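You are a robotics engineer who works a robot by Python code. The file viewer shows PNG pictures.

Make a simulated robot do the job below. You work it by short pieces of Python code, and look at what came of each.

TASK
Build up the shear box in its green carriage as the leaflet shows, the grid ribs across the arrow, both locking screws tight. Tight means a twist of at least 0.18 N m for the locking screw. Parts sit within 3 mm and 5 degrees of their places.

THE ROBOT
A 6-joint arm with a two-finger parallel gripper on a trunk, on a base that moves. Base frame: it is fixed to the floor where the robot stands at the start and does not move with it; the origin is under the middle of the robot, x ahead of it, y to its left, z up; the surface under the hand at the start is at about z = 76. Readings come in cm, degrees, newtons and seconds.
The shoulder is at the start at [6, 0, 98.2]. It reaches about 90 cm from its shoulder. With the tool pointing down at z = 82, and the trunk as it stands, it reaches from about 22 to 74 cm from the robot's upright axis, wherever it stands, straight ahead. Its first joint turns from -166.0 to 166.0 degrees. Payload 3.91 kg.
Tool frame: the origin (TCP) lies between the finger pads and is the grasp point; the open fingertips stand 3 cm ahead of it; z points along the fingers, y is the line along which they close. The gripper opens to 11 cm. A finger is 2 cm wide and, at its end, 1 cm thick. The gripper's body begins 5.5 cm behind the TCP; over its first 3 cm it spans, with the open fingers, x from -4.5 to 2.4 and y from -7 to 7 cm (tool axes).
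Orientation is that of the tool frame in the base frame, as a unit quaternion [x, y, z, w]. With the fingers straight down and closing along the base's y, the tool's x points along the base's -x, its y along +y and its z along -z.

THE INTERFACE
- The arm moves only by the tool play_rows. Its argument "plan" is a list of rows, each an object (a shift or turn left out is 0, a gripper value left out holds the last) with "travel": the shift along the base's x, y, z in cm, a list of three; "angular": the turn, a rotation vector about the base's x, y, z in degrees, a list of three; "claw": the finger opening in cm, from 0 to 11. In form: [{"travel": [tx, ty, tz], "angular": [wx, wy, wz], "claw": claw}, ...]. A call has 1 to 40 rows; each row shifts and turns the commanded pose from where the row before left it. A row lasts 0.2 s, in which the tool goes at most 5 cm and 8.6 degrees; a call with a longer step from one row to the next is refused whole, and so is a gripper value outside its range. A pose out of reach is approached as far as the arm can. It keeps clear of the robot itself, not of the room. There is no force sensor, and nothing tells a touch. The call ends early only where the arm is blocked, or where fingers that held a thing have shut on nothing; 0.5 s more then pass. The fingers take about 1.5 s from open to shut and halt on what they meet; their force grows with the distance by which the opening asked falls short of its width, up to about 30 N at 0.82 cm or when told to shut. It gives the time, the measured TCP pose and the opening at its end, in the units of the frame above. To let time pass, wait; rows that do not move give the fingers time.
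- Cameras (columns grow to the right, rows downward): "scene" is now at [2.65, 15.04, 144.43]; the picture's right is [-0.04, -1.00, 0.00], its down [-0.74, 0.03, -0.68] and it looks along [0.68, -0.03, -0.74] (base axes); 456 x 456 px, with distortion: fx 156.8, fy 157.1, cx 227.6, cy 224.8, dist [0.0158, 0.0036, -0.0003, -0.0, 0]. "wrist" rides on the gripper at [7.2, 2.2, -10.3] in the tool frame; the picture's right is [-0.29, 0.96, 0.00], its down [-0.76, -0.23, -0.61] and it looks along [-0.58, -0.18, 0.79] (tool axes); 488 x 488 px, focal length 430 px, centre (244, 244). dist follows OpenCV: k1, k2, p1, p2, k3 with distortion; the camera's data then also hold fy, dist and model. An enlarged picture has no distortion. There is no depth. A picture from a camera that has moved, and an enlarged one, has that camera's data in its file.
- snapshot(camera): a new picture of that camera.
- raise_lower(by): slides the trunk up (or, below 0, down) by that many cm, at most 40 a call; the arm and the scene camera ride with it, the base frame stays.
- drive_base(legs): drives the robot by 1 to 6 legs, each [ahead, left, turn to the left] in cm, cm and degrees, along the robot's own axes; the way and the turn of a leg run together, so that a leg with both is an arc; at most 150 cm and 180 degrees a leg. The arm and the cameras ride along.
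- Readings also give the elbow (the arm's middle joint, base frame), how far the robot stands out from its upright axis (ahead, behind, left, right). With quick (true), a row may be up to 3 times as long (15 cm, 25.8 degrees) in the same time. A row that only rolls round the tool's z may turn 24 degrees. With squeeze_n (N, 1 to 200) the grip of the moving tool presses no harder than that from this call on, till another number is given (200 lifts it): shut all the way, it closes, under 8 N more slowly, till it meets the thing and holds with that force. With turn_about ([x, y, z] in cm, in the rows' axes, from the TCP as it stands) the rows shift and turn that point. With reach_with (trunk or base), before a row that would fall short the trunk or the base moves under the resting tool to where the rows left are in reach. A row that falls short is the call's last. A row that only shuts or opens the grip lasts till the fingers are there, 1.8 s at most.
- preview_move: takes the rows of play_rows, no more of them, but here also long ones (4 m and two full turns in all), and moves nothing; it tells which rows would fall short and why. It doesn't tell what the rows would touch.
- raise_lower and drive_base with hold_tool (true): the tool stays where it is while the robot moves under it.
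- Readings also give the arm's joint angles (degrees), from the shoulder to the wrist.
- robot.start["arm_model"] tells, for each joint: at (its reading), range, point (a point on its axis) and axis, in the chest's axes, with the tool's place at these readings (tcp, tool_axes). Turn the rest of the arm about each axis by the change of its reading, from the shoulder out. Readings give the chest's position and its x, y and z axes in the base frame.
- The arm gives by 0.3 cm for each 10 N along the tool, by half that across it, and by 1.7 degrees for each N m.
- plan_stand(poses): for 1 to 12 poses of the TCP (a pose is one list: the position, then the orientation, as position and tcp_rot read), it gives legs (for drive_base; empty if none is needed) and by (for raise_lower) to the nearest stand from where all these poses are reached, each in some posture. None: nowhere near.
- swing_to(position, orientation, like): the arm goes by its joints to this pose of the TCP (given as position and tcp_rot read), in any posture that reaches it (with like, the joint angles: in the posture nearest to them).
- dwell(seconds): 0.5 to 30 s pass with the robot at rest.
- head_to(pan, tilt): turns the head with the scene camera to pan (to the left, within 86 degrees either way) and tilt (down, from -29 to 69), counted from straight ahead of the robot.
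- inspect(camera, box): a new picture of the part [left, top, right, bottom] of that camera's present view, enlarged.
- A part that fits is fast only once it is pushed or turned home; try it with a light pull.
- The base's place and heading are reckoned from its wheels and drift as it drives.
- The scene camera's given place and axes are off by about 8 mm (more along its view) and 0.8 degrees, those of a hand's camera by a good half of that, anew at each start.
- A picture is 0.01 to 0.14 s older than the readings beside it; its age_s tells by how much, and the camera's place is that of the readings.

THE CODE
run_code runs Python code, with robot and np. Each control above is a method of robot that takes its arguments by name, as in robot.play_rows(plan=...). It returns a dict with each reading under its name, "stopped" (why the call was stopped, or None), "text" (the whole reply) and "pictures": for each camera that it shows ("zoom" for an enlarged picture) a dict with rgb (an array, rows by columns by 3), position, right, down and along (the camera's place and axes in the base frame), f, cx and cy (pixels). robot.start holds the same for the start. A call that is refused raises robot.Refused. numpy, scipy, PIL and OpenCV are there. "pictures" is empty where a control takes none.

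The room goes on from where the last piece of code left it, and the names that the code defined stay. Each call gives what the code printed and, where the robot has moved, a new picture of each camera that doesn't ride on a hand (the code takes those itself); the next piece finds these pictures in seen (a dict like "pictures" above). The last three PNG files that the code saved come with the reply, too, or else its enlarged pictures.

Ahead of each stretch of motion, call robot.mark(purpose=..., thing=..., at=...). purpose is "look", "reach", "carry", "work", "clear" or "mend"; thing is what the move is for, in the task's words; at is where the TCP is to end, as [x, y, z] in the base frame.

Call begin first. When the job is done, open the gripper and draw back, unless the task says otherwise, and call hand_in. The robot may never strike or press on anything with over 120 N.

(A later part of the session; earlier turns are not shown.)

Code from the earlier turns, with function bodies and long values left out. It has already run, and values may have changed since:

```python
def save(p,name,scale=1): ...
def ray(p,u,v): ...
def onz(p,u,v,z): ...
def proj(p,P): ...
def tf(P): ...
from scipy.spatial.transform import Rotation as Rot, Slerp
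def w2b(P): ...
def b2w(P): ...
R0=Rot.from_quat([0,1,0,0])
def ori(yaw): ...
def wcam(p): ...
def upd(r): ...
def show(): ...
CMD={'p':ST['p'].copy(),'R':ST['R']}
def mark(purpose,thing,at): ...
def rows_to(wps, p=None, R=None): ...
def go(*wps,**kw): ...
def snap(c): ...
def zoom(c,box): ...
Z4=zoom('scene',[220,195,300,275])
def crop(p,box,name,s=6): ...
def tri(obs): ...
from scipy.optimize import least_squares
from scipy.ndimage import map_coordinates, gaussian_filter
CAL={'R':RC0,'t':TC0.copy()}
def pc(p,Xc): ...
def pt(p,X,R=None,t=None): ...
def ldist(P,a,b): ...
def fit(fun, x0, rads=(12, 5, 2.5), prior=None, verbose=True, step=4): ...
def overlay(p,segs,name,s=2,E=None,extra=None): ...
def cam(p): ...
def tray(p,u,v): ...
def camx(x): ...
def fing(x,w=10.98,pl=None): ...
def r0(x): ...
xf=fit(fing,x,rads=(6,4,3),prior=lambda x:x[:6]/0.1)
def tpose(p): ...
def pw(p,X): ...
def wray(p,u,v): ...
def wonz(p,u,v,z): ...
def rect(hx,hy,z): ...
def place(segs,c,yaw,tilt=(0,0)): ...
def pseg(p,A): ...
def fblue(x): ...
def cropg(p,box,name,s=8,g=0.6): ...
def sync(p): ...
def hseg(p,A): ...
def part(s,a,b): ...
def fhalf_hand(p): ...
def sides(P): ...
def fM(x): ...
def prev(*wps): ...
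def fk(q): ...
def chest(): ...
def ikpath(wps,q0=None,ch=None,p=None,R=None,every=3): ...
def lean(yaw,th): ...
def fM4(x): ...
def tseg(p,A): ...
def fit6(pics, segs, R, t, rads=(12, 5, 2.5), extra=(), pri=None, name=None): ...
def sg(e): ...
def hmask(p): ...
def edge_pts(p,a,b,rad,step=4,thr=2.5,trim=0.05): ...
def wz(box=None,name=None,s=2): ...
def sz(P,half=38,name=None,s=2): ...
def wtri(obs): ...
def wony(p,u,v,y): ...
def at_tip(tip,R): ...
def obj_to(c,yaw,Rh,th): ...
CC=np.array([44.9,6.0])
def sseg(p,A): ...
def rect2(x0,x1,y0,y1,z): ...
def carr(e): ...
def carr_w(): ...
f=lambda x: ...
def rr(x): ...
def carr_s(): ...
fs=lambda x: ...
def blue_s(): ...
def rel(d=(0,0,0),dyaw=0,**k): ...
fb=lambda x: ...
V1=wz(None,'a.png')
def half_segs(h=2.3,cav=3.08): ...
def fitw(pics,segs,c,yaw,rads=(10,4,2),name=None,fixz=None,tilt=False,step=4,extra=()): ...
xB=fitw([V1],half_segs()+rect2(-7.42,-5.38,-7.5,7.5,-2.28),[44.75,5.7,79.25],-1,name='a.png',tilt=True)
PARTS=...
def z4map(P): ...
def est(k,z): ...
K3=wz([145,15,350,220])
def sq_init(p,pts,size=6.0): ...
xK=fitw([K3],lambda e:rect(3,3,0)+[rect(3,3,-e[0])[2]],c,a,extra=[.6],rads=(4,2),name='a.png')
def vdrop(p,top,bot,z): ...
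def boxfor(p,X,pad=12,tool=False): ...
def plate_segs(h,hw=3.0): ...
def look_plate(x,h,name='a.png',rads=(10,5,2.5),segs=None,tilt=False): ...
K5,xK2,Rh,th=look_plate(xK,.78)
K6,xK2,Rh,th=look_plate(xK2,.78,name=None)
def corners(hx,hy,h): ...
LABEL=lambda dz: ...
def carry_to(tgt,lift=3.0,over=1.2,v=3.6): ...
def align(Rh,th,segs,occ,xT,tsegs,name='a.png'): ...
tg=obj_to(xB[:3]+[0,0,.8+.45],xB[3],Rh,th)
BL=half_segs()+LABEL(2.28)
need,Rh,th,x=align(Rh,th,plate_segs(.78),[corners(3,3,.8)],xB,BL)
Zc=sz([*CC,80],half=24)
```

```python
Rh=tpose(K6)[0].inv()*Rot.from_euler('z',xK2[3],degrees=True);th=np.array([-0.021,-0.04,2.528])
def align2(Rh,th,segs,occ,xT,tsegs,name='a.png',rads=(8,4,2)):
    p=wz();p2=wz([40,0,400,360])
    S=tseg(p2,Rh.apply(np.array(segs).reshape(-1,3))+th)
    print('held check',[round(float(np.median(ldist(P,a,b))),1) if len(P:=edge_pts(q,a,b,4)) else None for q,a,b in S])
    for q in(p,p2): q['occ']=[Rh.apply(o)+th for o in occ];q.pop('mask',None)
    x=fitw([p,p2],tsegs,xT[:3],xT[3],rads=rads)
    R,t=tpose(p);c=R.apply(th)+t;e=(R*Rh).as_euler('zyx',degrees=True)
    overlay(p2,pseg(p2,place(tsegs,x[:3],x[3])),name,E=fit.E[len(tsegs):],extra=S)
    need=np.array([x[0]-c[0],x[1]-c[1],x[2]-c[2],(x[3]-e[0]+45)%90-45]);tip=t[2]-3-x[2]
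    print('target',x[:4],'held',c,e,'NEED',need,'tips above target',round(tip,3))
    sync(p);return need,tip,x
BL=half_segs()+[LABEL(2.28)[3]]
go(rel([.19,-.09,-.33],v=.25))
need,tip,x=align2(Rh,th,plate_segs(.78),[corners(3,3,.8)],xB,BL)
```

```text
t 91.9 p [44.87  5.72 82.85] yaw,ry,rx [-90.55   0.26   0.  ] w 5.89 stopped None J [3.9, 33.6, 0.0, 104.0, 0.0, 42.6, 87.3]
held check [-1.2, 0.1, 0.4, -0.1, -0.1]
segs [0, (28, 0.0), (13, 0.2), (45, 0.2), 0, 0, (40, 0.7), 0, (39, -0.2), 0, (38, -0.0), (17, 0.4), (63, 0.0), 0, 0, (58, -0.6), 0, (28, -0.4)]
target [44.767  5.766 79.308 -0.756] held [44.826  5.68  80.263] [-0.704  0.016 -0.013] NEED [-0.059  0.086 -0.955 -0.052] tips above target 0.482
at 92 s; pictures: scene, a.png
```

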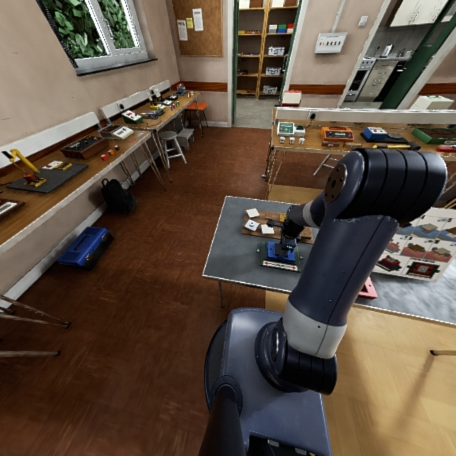

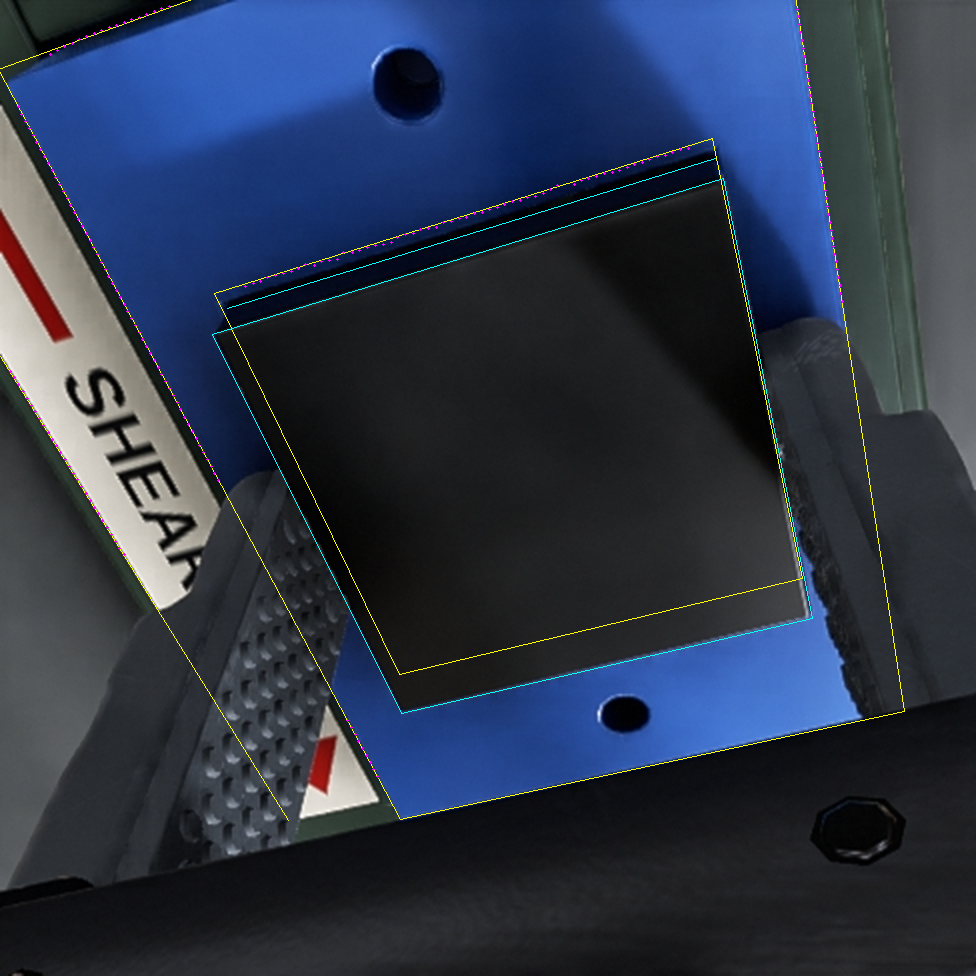

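```python
_ep=edge_pts
def edge_pts(p,a,b,rad,step=4,thr=2.5,trim=0.05):
    a=np.array(a,float);b=np.array(b,float);L=np.linalg.norm(b-a)
    if 1e-6<L<3:
        m=(a+b)/2;t=(b-a)/L;return _ep(p,m,m+t*3.5,rad,10,thr,0.0)
    return _ep(p,a,b,rad,step,thr,trim)
def circle(r,cx,cy,z,n=28,a0=0,a1=360):
    S=[]
    for a in np.radians(np.linspace(a0,a1,n,endpoint=False)):
        c=np.array([cx+r*np.cos(a),cy+r*np.sin(a),z]);t=np.array([-np.sin(a),np.cos(a),0])*.004;S.append((c-t,c+t))
    return S
_fit=fit
def fit(fun,x0,rads=(12,5,2.5),prior=None,verbose=True,step=4):
    x=_fit(fun,x0,rads,prior,False,step)
    if verbose:
        D=[ldist(P,a,b) if len(P) else np.zeros(0) for P,(p,a,b) in zip(fit.E,fun(x))];one=np.concatenate([d for d in D if len(d)==1]+[np.zeros(0)])
        print('segs',[(len(d),round(float(np.median(d)),1)) for d in D if len(d)>1],('pts',len(one),round(float(np.median(one)),2),round(float(np.median(abs(one))),2)) if len(one) else '')
    return x
print(wonz(V1,431/2,162/2,xB[2])-xB[:3],wonz(V1,538/2,478/2,xB[2])-xB[:3])
x=fitw([V1],lambda e:half_segs()+circle(e[0],0,e[1],0)+circle(e[0],0,-e[1],0),xB[:3],xB[3],extra=[.38,4.5],rads=(3,2));print(x)
HY,HR=x[7],x[6]
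o=rect(4.2,6,0);i=rect(3.08,3.08,0)
BL=[o[1],o[3]]+i+[LABEL(2.28)[3]]+circle(HR,0,HY,0)+circle(HR,0,-HY,0)
need,tip,x=align2(Rh,th,plate_segs(.78),[corners(2.97,2.97,.7)],xB,BL,rads=(6,4,2))
```

```text
[0.102 4.721 0.   ] [-0.061 -4.685  0.   ]
segs [(32, 0.1), (51, -0.1), (44, 0.1), (48, 0.2), (25, -0.5), (25, 0.1), (29, -0.3), (24, -0.6)] ('pts', 56, -0.06, 0.29)
[44.713  5.747 79.231 -0.829  0.     0.     0.342  4.699]
held check [-1.2, 0.1, 0.4, -0.1, -0.1]
segs [(27, 0.0), (44, 0.2), (35, 0.1), (39, -0.2), (38, -0.0), (62, 0.0), (59, -0.0), (28, -0.3)] ('pts', 112, 0.55, 0.55)
target [44.769  5.64  79.309 -0.686] held [44.826  5.68  80.263] [-0.704  0.016 -0.013] NEED [-0.058 -0.04  -0.954  0.018] tips above target 0.482
at 92 s; pictures: a.png
```

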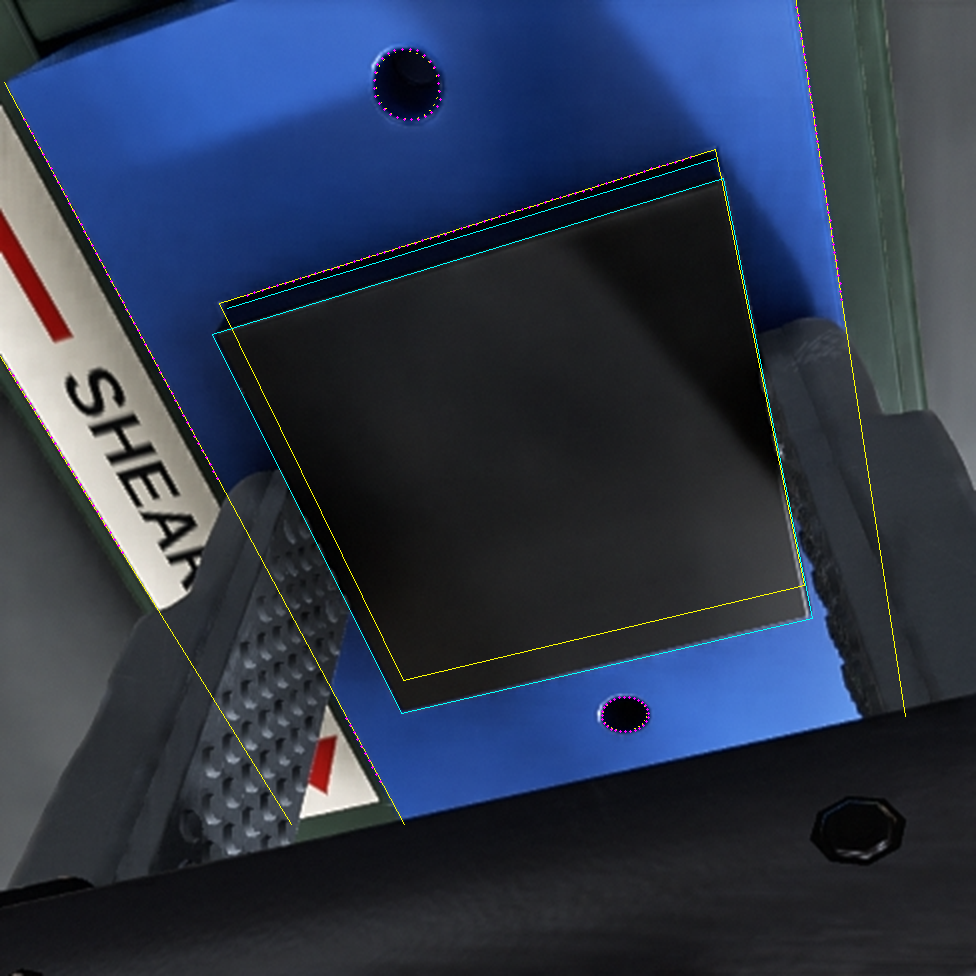

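```python
go(rel([-.04,-.04,-.1]),rel([-.04,-.04,-.4],v=.15))
need,tip,x=align2(Rh,th,plate_segs(.78),[corners(2.97,2.97,.5)],xB,BL,rads=(6,4,2))
```

```text
t 92.8 p [44.72  5.86 82.55] yaw,ry,rx [-90.55   0.05  -0.1 ] w 5.89 stopped None J [3.8, 33.9, 0.0, 104.2, 0.0, 41.9, 87.4]
held check [-1.2, -0.1, 0.4, -0.1, -0.2]
segs [(28, 0.0), (46, 0.2), (37, 1.0), (38, -0.1), (38, 0.0), (63, 0.0), (59, -0.1), (27, -0.3)] ('pts', 70, -0.48, 0.83)
target [44.654  5.741 79.321 -0.716] held [44.695  5.709 80.055] [-0.661 -0.203 -0.041] NEED [-0.041  0.032 -0.735 -0.055] tips above target 0.263
at 93 s; pictures: scene, a.png
```

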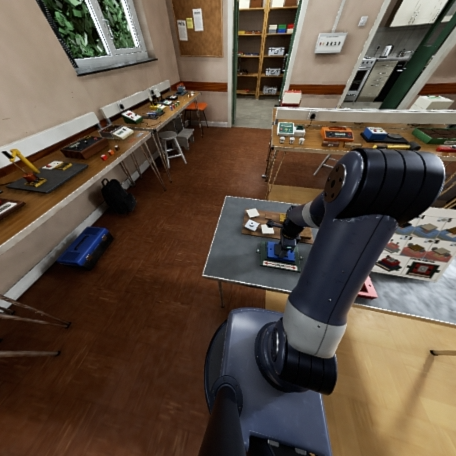

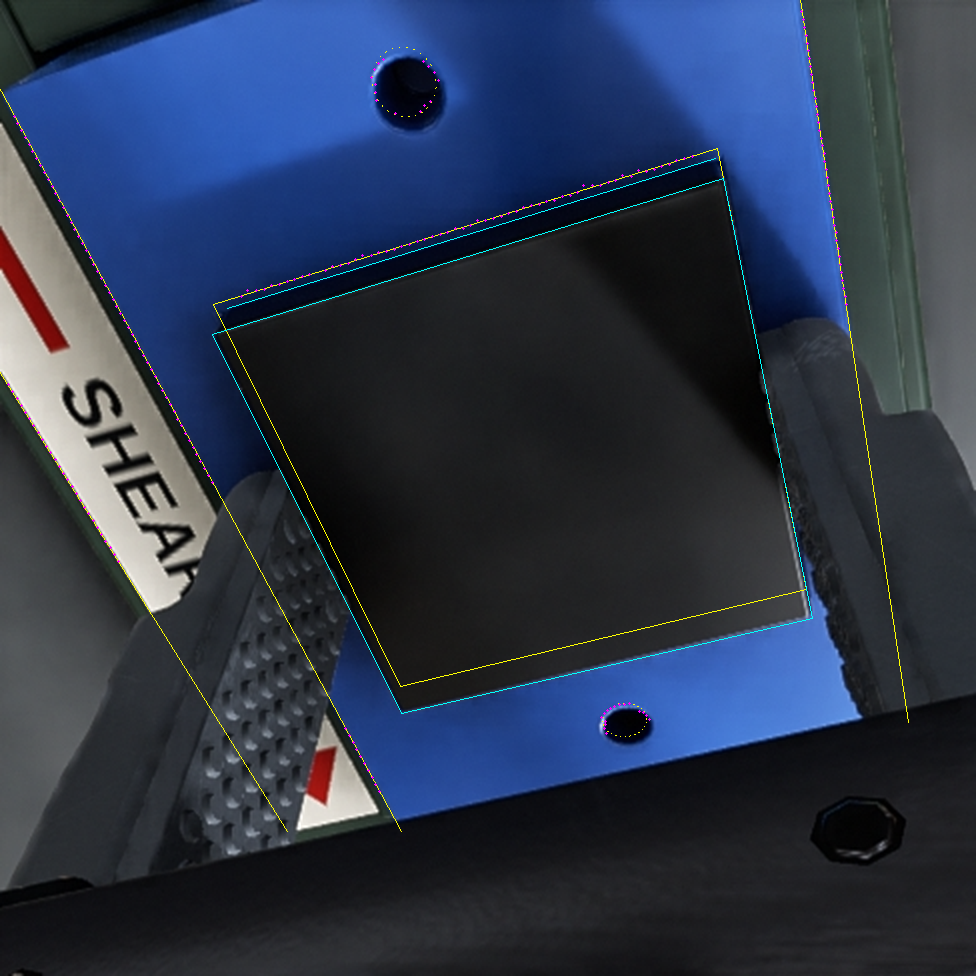

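```python
def find_hole(p,c,r,srch=16):
    g=np.asarray(p['rgb'],float).max(2);g=np.log(g+12)
    a=np.linspace(0,2*np.pi,40);U=pw(p,np.array(c)+r*np.stack([np.cos(a),np.sin(a),0*a],1));u0=pw(p,c)
    best=None;D=np.arange(-srch,srch+.1,.5);DX,DY=np.meshgrid(D,D);sc=0
    for k,wt in((.72,-1),(1.3,1)):
        Q=u0+(U-u0)*k
        sc=sc+wt*map_coordinates(g,[Q[:,1][:,None,None]+DY-.5,Q[:,0][:,None,None]+DX-.5],order=1,mode='nearest')
    sc=np.minimum(sc,.9).mean(0);m=sc>sc.max()-.02
    return u0+[DX[m].mean(),DY[m].mean()],sc.max()
def hole_init(p,xT,ys=(1,-1)):
    x=np.array(xT[:4],float)
    H=lambda x:place([([0,s*HY,0],[0,0,0]) for s in ys],x[:3],x[3])[:,0]
    U=[find_hole(p,c,HR+.01) for c in H(x)]
    so=least_squares(lambda y:np.concatenate([(pw(p,H(y))-[u[0] for u in U]).ravel(),(y-x)/[.5,.5,.15,.5]]),x)
    return so.x
def align2(Rh,th,segs,occ,xT,tsegs,name='a.png',rads=(3,2,1.5),init=hole_init):
    p=wz();p2=wz([40,0,400,360])
    S=tseg(p2,Rh.apply(np.array(segs).reshape(-1,3))+th)
    print('held check',[round(float(np.median(ldist(P,a,b))),1) if len(P:=edge_pts(q,a,b,4)) else None for q,a,b in S])
    for q in(p,p2): q['occ']=[Rh.apply(o)+th for o in occ];q.pop('mask',None)
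    x=init(p2,xT) if init else xT
    x=fitw([p,p2],tsegs,x[:3],x[3],rads=rads)
    R,t=tpose(p);c=R.apply(th)+t;e=(R*Rh).as_euler('zyx',degrees=True)
    overlay(p2,pseg(p2,place(tsegs,x[:3],x[3])),name,E=fit.E[len(tsegs):],extra=S)
    need=np.array([x[0]-c[0],x[1]-c[1],x[2]-c[2],(x[3]-e[0]+45)%90-45]);tip=t[2]-3-x[2]
    print('target',x[:4],'held',c,e,'NEED',need,'tips above target',round(tip,3))
    sync(p);return need,tip,x
HR=.35;BL=[o[1],o[3]]+i+[LABEL(2.28)[3]]+circle(HR,0,HY,0)+circle(HR,0,-HY,0)
need,tip,x=align2(Rh,th,plate_segs(.78),[corners(3,3,.8)],xB,BL)
q=wz([105,40,325,260]);cropg(q,(0,0,488,488),'b.png',2,.45)
Zc=sz([*CC,80],half=20);cropg(Zc,(0,0,456,456),'c.png',2,.7)
```

```text
held check [-1.2, -0.1, 0.4, -0.1, -0.2]
segs [(27, -0.0), (46, 0.2), (38, -0.1), (39, -0.0), (63, 0.0), (27, -0.3)] ('pts', 111, 0.23, 0.3)
target [44.655  5.609 79.324 -0.671] held [44.695  5.709 80.055] [-0.661 -0.203 -0.041] NEED [-0.04  -0.1   -0.731 -0.011] tips above target 0.259
at 93 s; pictures: a.png, b.png, c.png
```

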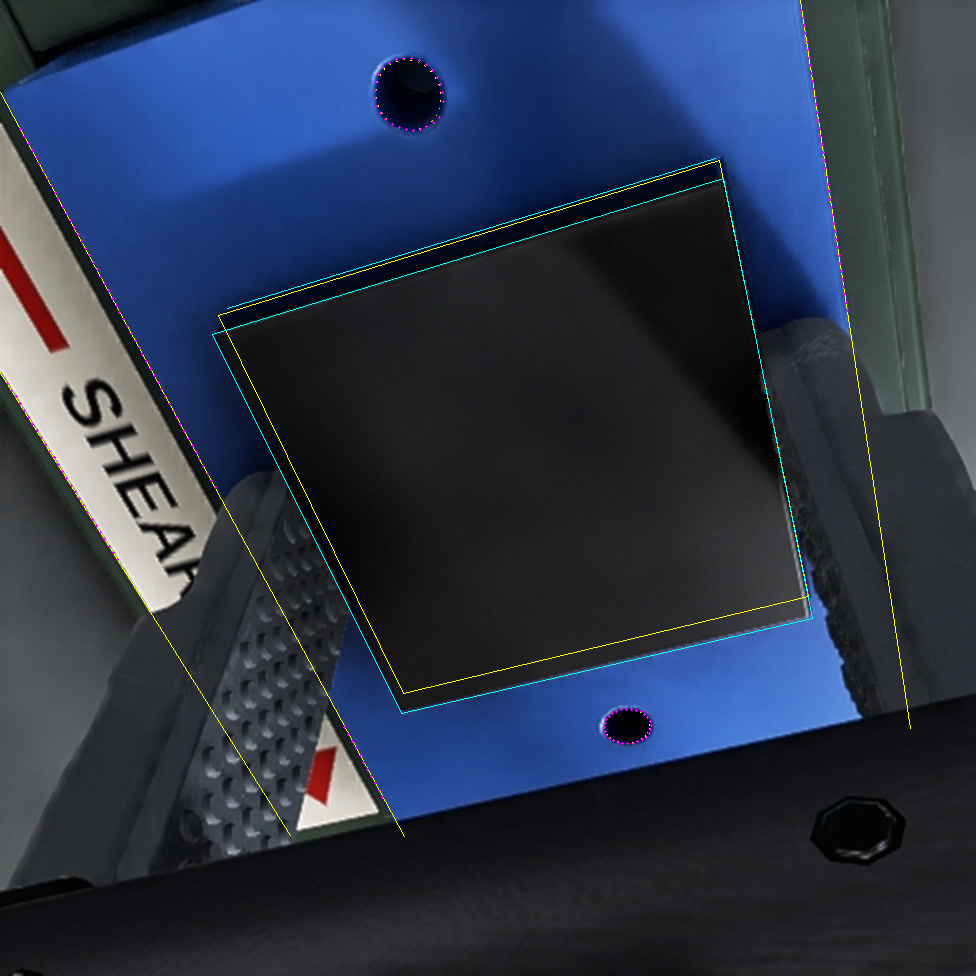

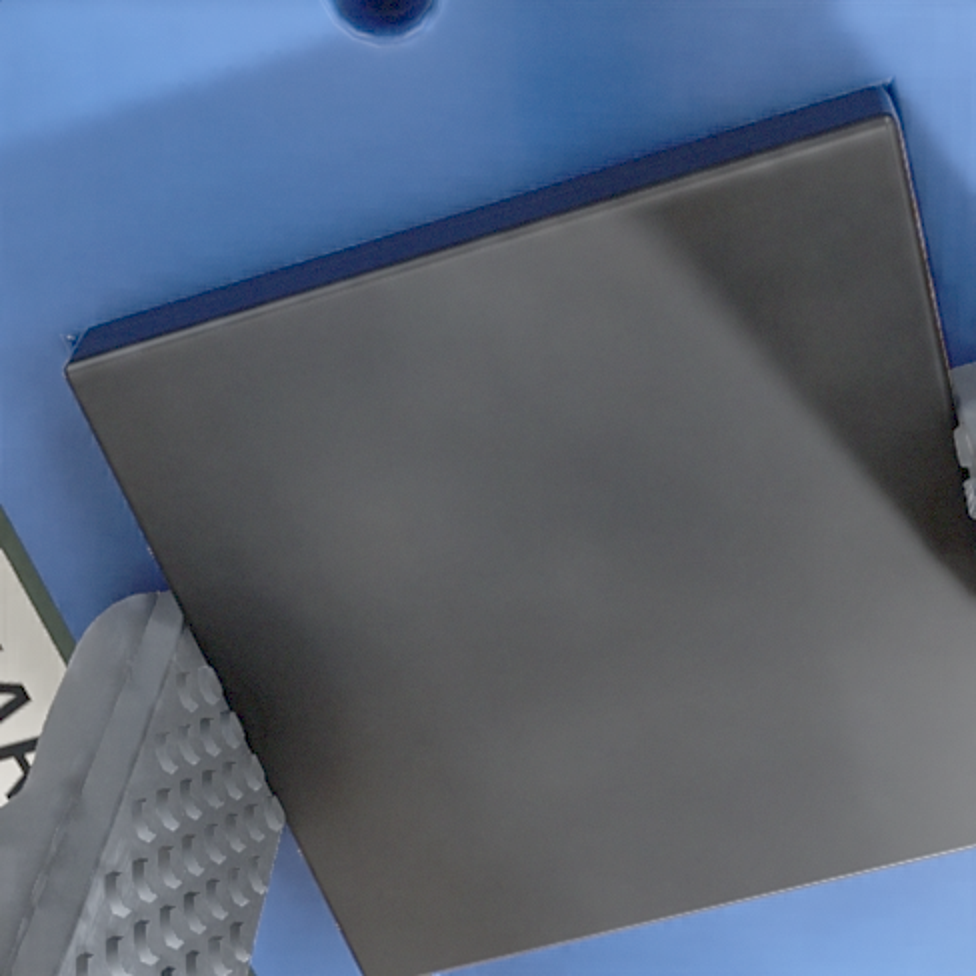

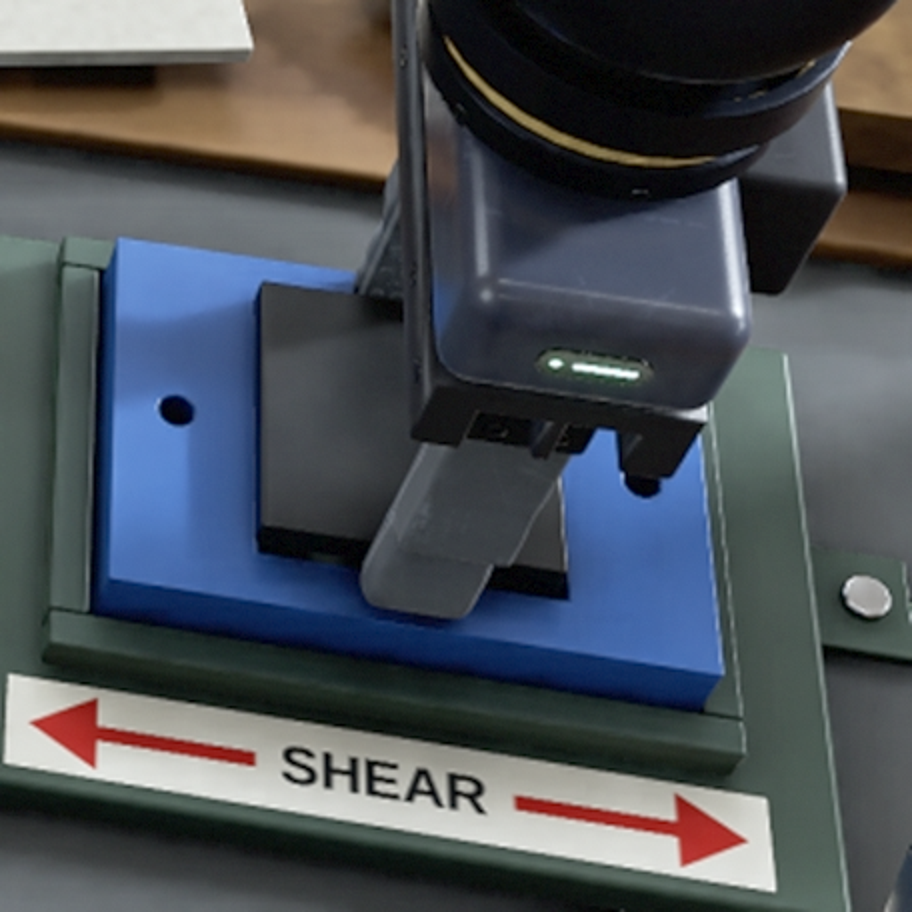

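```python
go(rel([-.03,-.1,-.06]))
need,tip,x=align2(Rh,th,plate_segs(.78),[corners(3,3,.8)],xB,BL)
```

```text
t 93.2 p [44.72  5.86 82.55] yaw,ry,rx [-90.55   0.05  -0.1 ] w 5.89 stopped None J [3.8, 33.9, 0.0, 104.2, 0.1, 41.9, 87.3]
held check [-1.2, -0.1, 0.4, -0.1, -0.2]
segs [(27, -0.0), (46, 0.2), (38, -0.1), (39, -0.1), (62, -0.0), (27, -0.2)] ('pts', 111, 0.18, 0.27)
target [44.657  5.609 79.324 -0.661] held [44.691  5.707 80.053] [-0.665 -0.191 -0.02 ] NEED [-0.033 -0.098 -0.729  0.004] tips above target 0.257
at 93 s; pictures: scene, a.png
```

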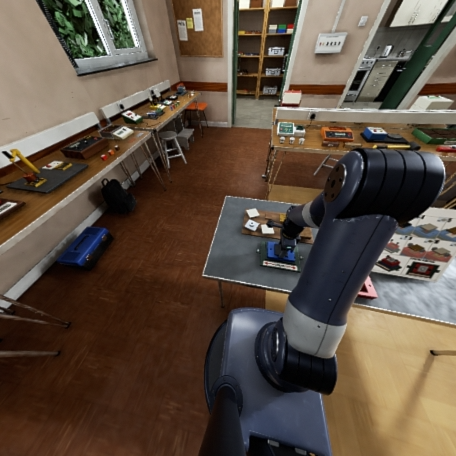

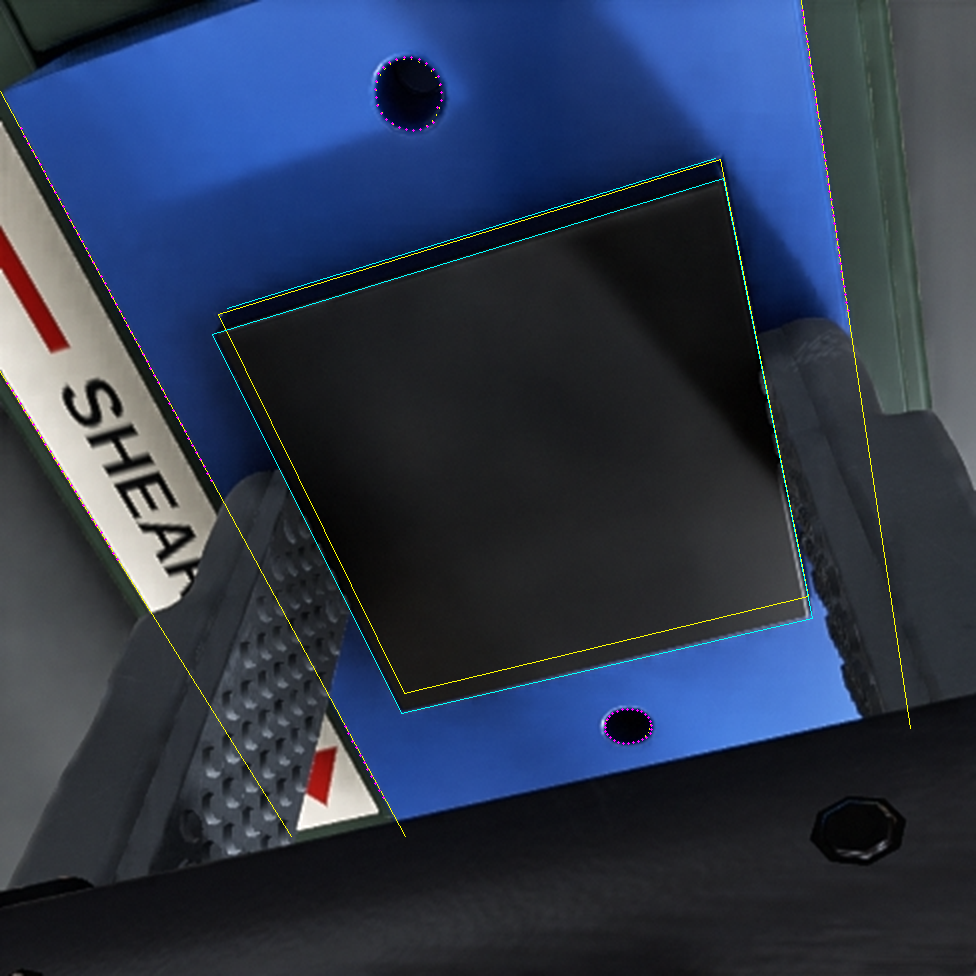

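```python
go(rel([0,-.04,.27]),rel([0,-.06,.27]),rel([0,-.06,0.02],v=.13))
need,tip,x=align2(Rh,th,plate_segs(.78),[corners(3,3,.8)],xB,BL)
```

```text
t 94.1 p [44.8   5.64 82.58] yaw,ry,rx [-90.55   0.05  -0.1 ] w 5.89 stopped None J [4.0, 33.9, 0.0, 104.3, 0.0, 41.9, 87.1]
held check [-1.3, 1.4, 0.4, -0.2, -0.1]
segs [(29, -0.0), (47, 0.1), (10, 0.0), (39, -0.0), (41, -0.0), (64, -0.0), (60, 0.0), (28, -0.2)] ('pts', 111, 0.24, 0.27)
target [44.728  5.582 79.333 -0.721] held [44.696  5.532 80.06 ] [-0.665 -0.187  0.003] NEED [ 0.032  0.05  -0.727 -0.056] tips above target 0.255
at 94 s; pictures: scene, a.png
```

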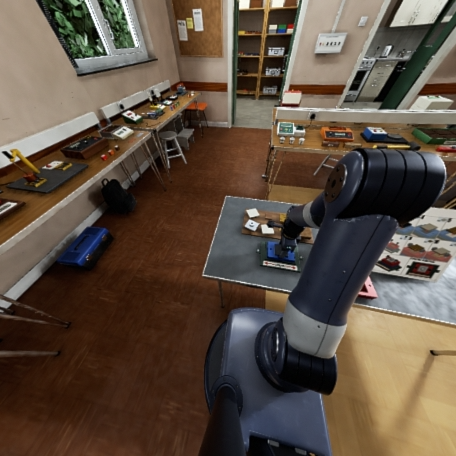

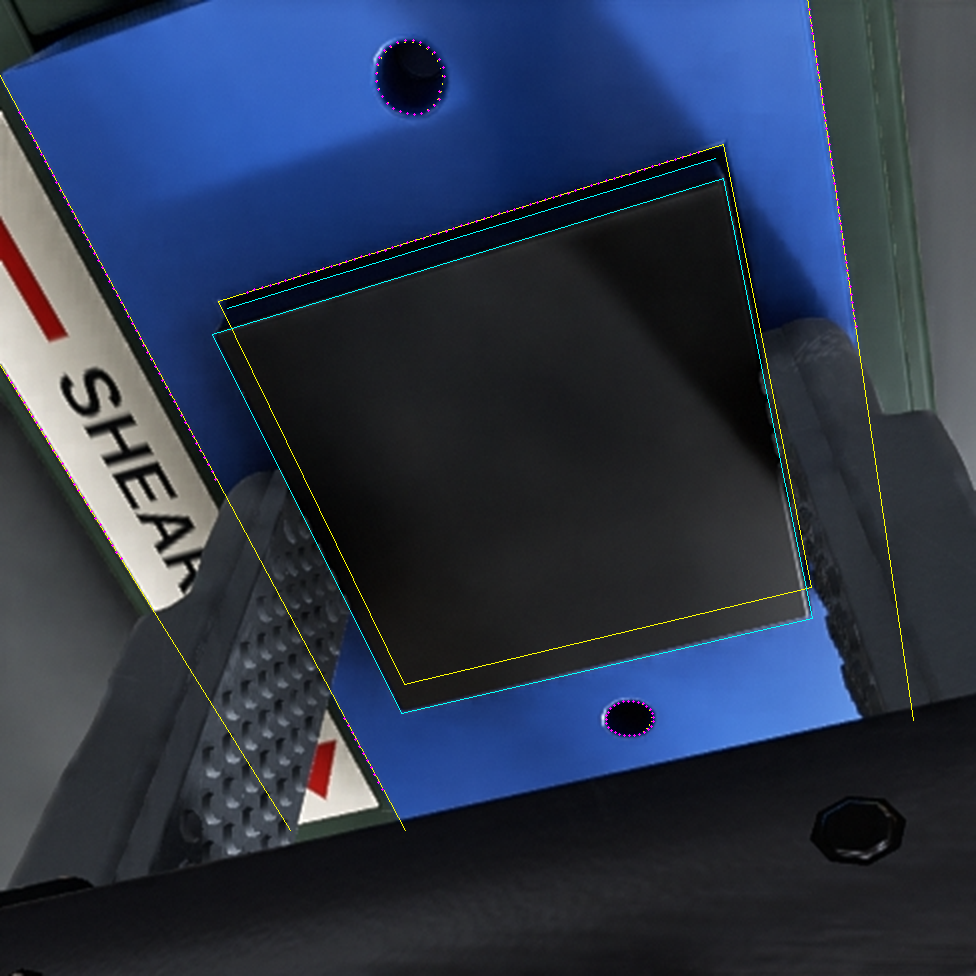

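```python
go(rel([0.01,.03,-.16]))
need,tip,x=align2(Rh,th,plate_segs(.78),[corners(3,3,.8)],xB,BL)
```

```text
t 94.5 p [44.8   5.64 82.58] yaw,ry,rx [-90.55   0.15  -0.05] w 5.89 stopped None J [4.0, 33.9, 0.0, 104.2, 0.0, 41.9, 87.2]
held check [-1.3, 1.5, 0.4, -0.2, -0.1]
segs [(29, -0.0), (47, 0.1), (8, -0.0), (39, 0.0), (41, -0.0), (64, -0.0), (60, -0.0), (28, -0.1)] ('pts', 112, 0.21, 0.26)
target [44.724  5.583 79.335 -0.684] held [44.697  5.535 80.062] [-0.685 -0.111  0.025] NEED [ 0.027  0.048 -0.727  0.   ] tips above target 0.255
at 95 s; pictures: scene, a.png
```

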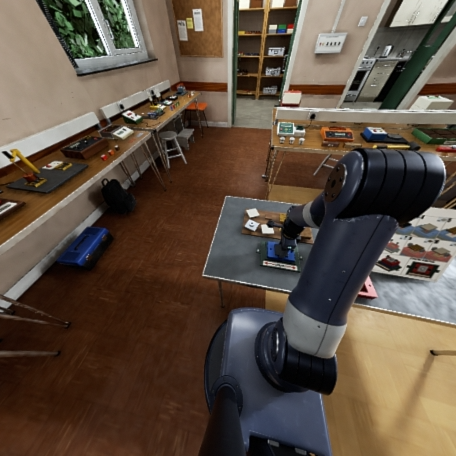

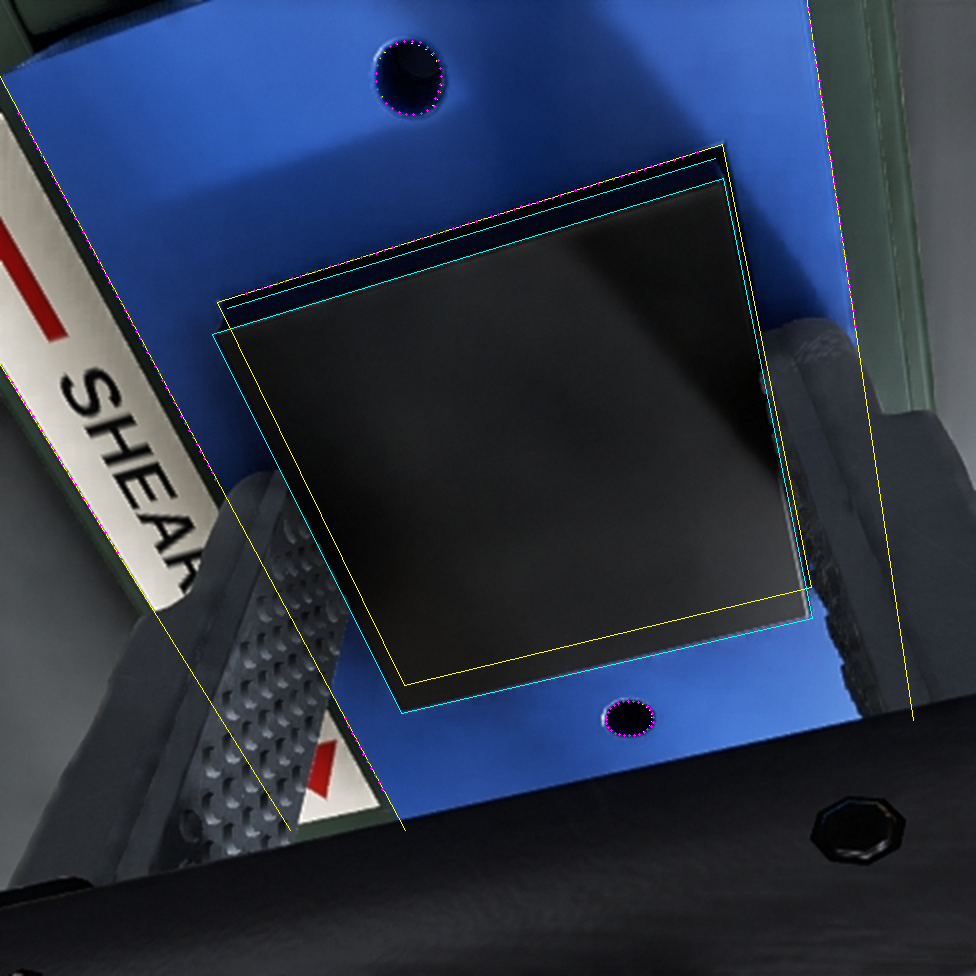

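```python
mark('clear','black base plate',CMD['p']+[0,0,.25])
go(rel([0,0,.25]),dict(claw=7.4))
p=wz(None,'a.png');cropg(p,(0,0,488,488),'a.png',2,.6)
Zc=sz([*CC,80],half=20);cropg(Zc,(0,0,456,456),'c.png',2,.7)
```

```text
t 95.2 p [44.84  5.65 82.58] yaw,ry,rx [-91.07  -0.01   0.26] w 7.41 stopped None J [4.1, 33.8, 0.0, 104.3, 0.3, 41.9, 87.3]
at 95 s; pictures: scene, a.png, c.png
```

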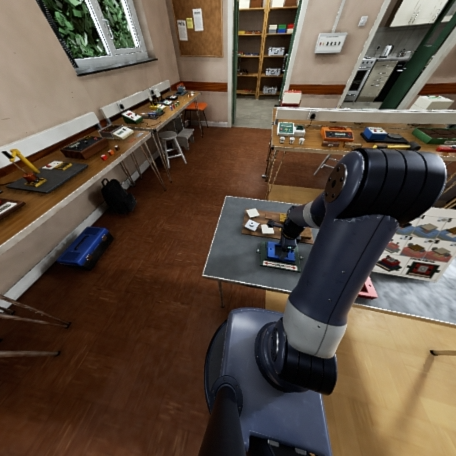

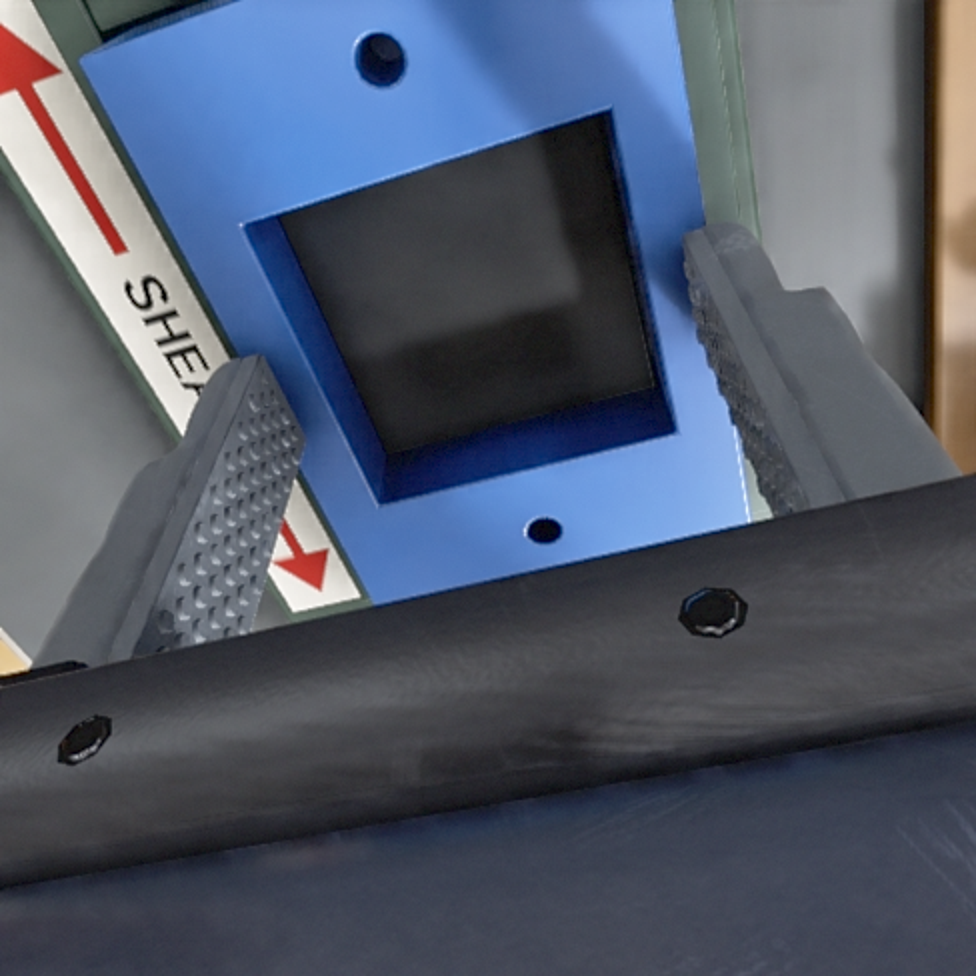

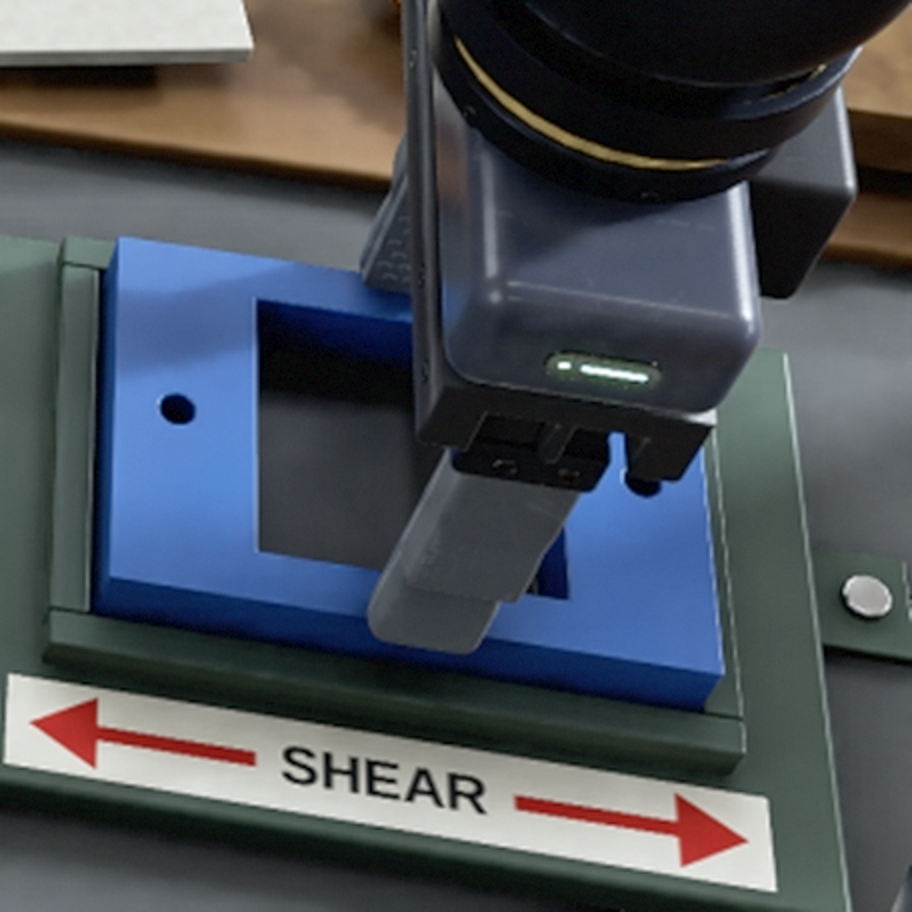

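```python
CAL['t']=np.array([0,0,3])+(camx(xf)[1]-[0,0,3])*1.019;print(CAL['t'])
xB=hole_init(p,xB[:4]+[.04,0,.3,0]);xB=fitw([p],BL,xB[:3],xB[3],rads=(3,2));print(xB)
def depth_in(p,xT,uv):
    # depth under the top of the cavity's far (-y) wall where pixel uv (2x) meets it
    R=Rot.from_euler('z',xT[3],degrees=True);o,d=wray(p,uv[0]/2,uv[1]/2);o=R.inv().apply(o-xT[:3]);d=R.inv().apply(d);return o+d*(-3.02-o[1])/d[1]
print(depth_in(p,xB,(388,453)),depth_in(p,xB,(652,385)))
def z4map(P): return Rot.from_euler('z',-1.1,degrees=True).apply(np.array(P)-[44.324,6.842,78.05])+[44.74,5.80,78.2]
def est(k,z):
    P=z4map(np.array([onz(Z4,u/2,v/2,z-.15) for u,v in PARTS[k]]));s=sides(P);return P.mean(0),float(np.degrees(np.angle(np.exp(4j*np.radians(s[:,1])).mean()))/4)
print(est('black',78.5))
c,yw=est('stoneF',78.2);print(c,yw)
sync(p)
def reach_to(P,yaw,claw,zc=None,v=3.6,lift=2.0):
    p0=CMD['p'].copy();P=np.array(P,float);d=P-p0;d[2]=0;u=d/np.linalg.norm(d);zc=zc or max(p0[2]+lift+.7,P[2]+2)
    sl=Slerp([0,1],Rot.concatenate([CMD['R'],ori(yaw)]));B=p0+u*2;B[2]=zc;Cc=P-u*1.8;Cc[2]=max(P[2]+1.6,zc-1.5)
    return go(dict(p=p0+[0,0,lift],v=1.2),dict(p=B,R=sl(.08),v=2.5,claw=claw),dict(p=Cc,R=sl(.95),v=v),dict(p=P,yaw=yaw,v=1.5))
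mark('reach','porous stone',c+[0,0,2.7])
reach_to(c+[0,0,4.3],yw-90,7.4)
q,xS,Rh,th=look_plate([*c,yw],.5,segs=rect(3,3,0));cropg(q,(0,0,488,488),'b.png',2,1.3)
```

```text
[  6.995   2.311 -10.692]
segs [(27, 0.1), (53, 0.1), (35, -0.8), (38, 0.0), (44, -0.2), (36, -0.7), (37, 0.3)] ('pts', 56, 0.05, 0.18)
[44.814  5.819 79.537 -0.811  0.     0.   ]
[-3.043 -3.02  -1.846] [ 2.858 -3.02  -1.856]
(array([68.073, 11.121, 78.5  ]), 0.12417808481102084)
[58.25  11.895 78.2  ] 10.142361809880637
t 97.5 p [58.2  11.92 82.5 ] yaw,ry,rx [-80.03   0.19  -0.17] w 7.39 stopped None J [-3.9, 48.9, 0.0, 75.4, -0.1, 56.0, 84.5]
segs [(33, 0.1), (35, -0.1), (40, 0.0), (33, -0.0)] 
segs [(70, 0.2), (76, -0.2), (87, 0.1), (72, -0.2)] 
world [57.99  11.938 78.307 10.524 -0.    -0.   ] in tool [ 0.057 -0.112  4.134] depth -1.134 rel [90.498  0.104  0.259]
at 97 s; pictures: scene, a.png, b.png
```

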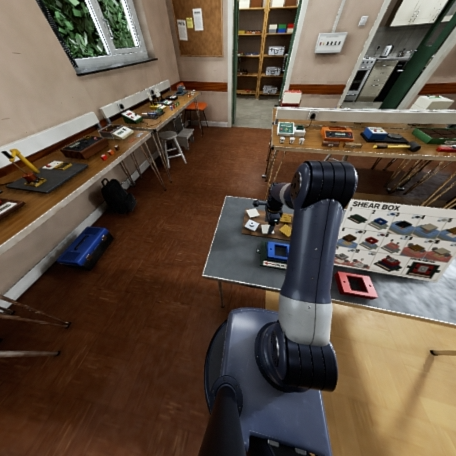

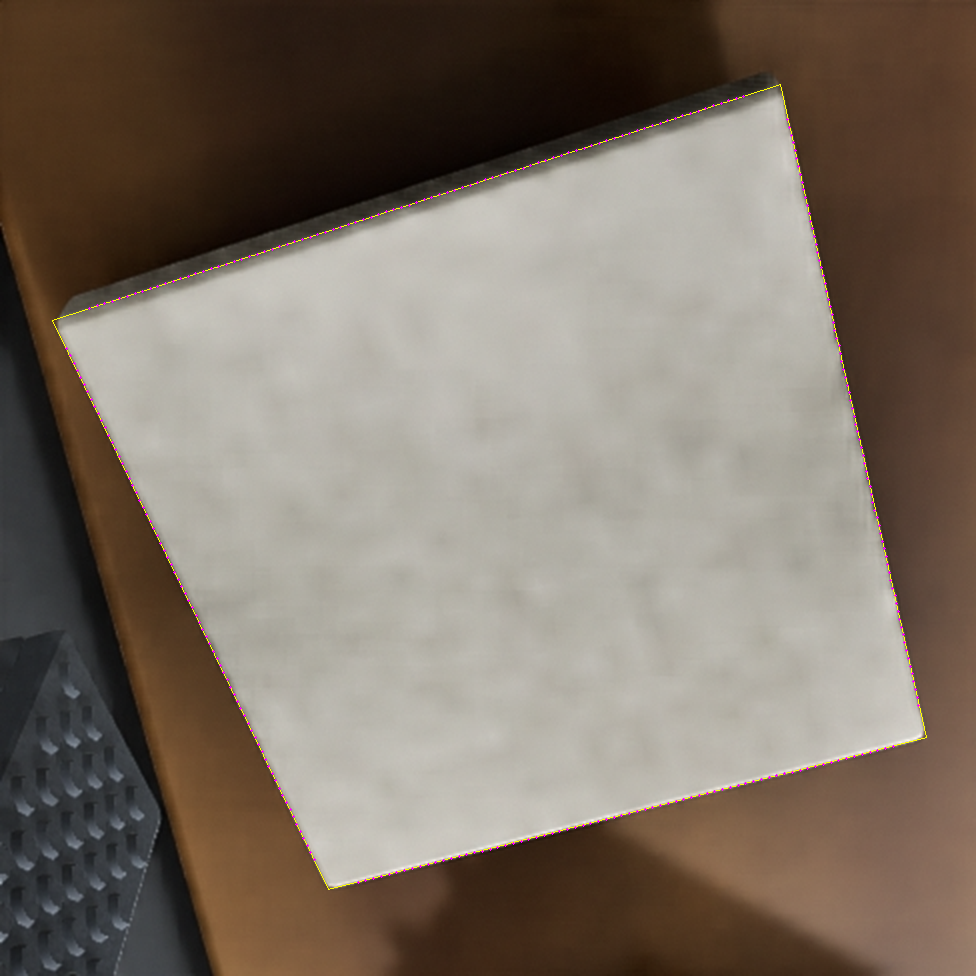

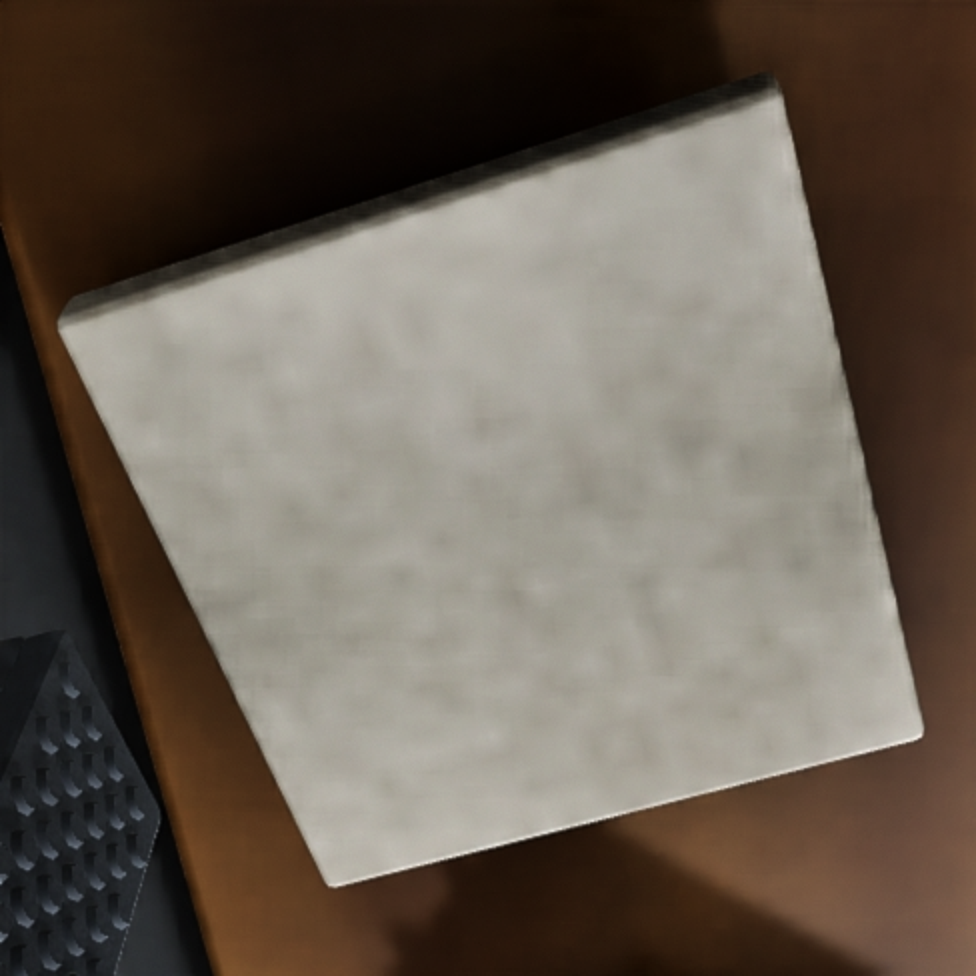

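```python
print(vdrop(q,(781,85),(772,71),xS[2]),vdrop(q,(54,321),(70,296),xS[2]))
for pz,uvs in ((Z4,[((444,268),(442,277)),((433,419),(432,426)),((844,461),(834,484)),((212,395),(210,407))]),):
    for a,b in uvs:
        P=onz(pz,a[0]/2,a[1]/2,78.4);d=(proj(pz,P-[0,0,1])-proj(pz,P))*2;print((np.array(b)-a)@d/(d@d))
sync(q)
go(dict(p=xS[:3]+[0,0,3.2],yaw=xS[3]-90,v=1),dict(p=xS[:3]+[0,0,2.63],v=.3))
q,xS,Rh,th=look_plate(xS,.5,segs=rect(3,3,0))
```

```text
0.4472908667974209 0.5850358660580129
0.6663384282658196
0.5224394445297732
1.693309973619011
0.9174718286323303
t 98.4 p [58.06 11.96 81.  ] yaw,ry,rx [-79.62  -0.11  -0.04] w 7.39 stopped None J [-3.8, 50.1, 0.0, 76.3, -0.1, 53.4, 83.9]
segs [(35, 0.1), (37, -0.1), (44, 0.1), (35, -0.1)] 
segs [(70, 0.2), (75, -0.3), (88, 0.1), (71, -0.2)] 
world [58.011 11.952 78.306 10.479 -0.    -0.   ] in tool [ 0.061 -0.057  2.634] depth 0.366 rel [89.998  0.02  -0.126]
at 98 s; pictures: scene, a.png
```

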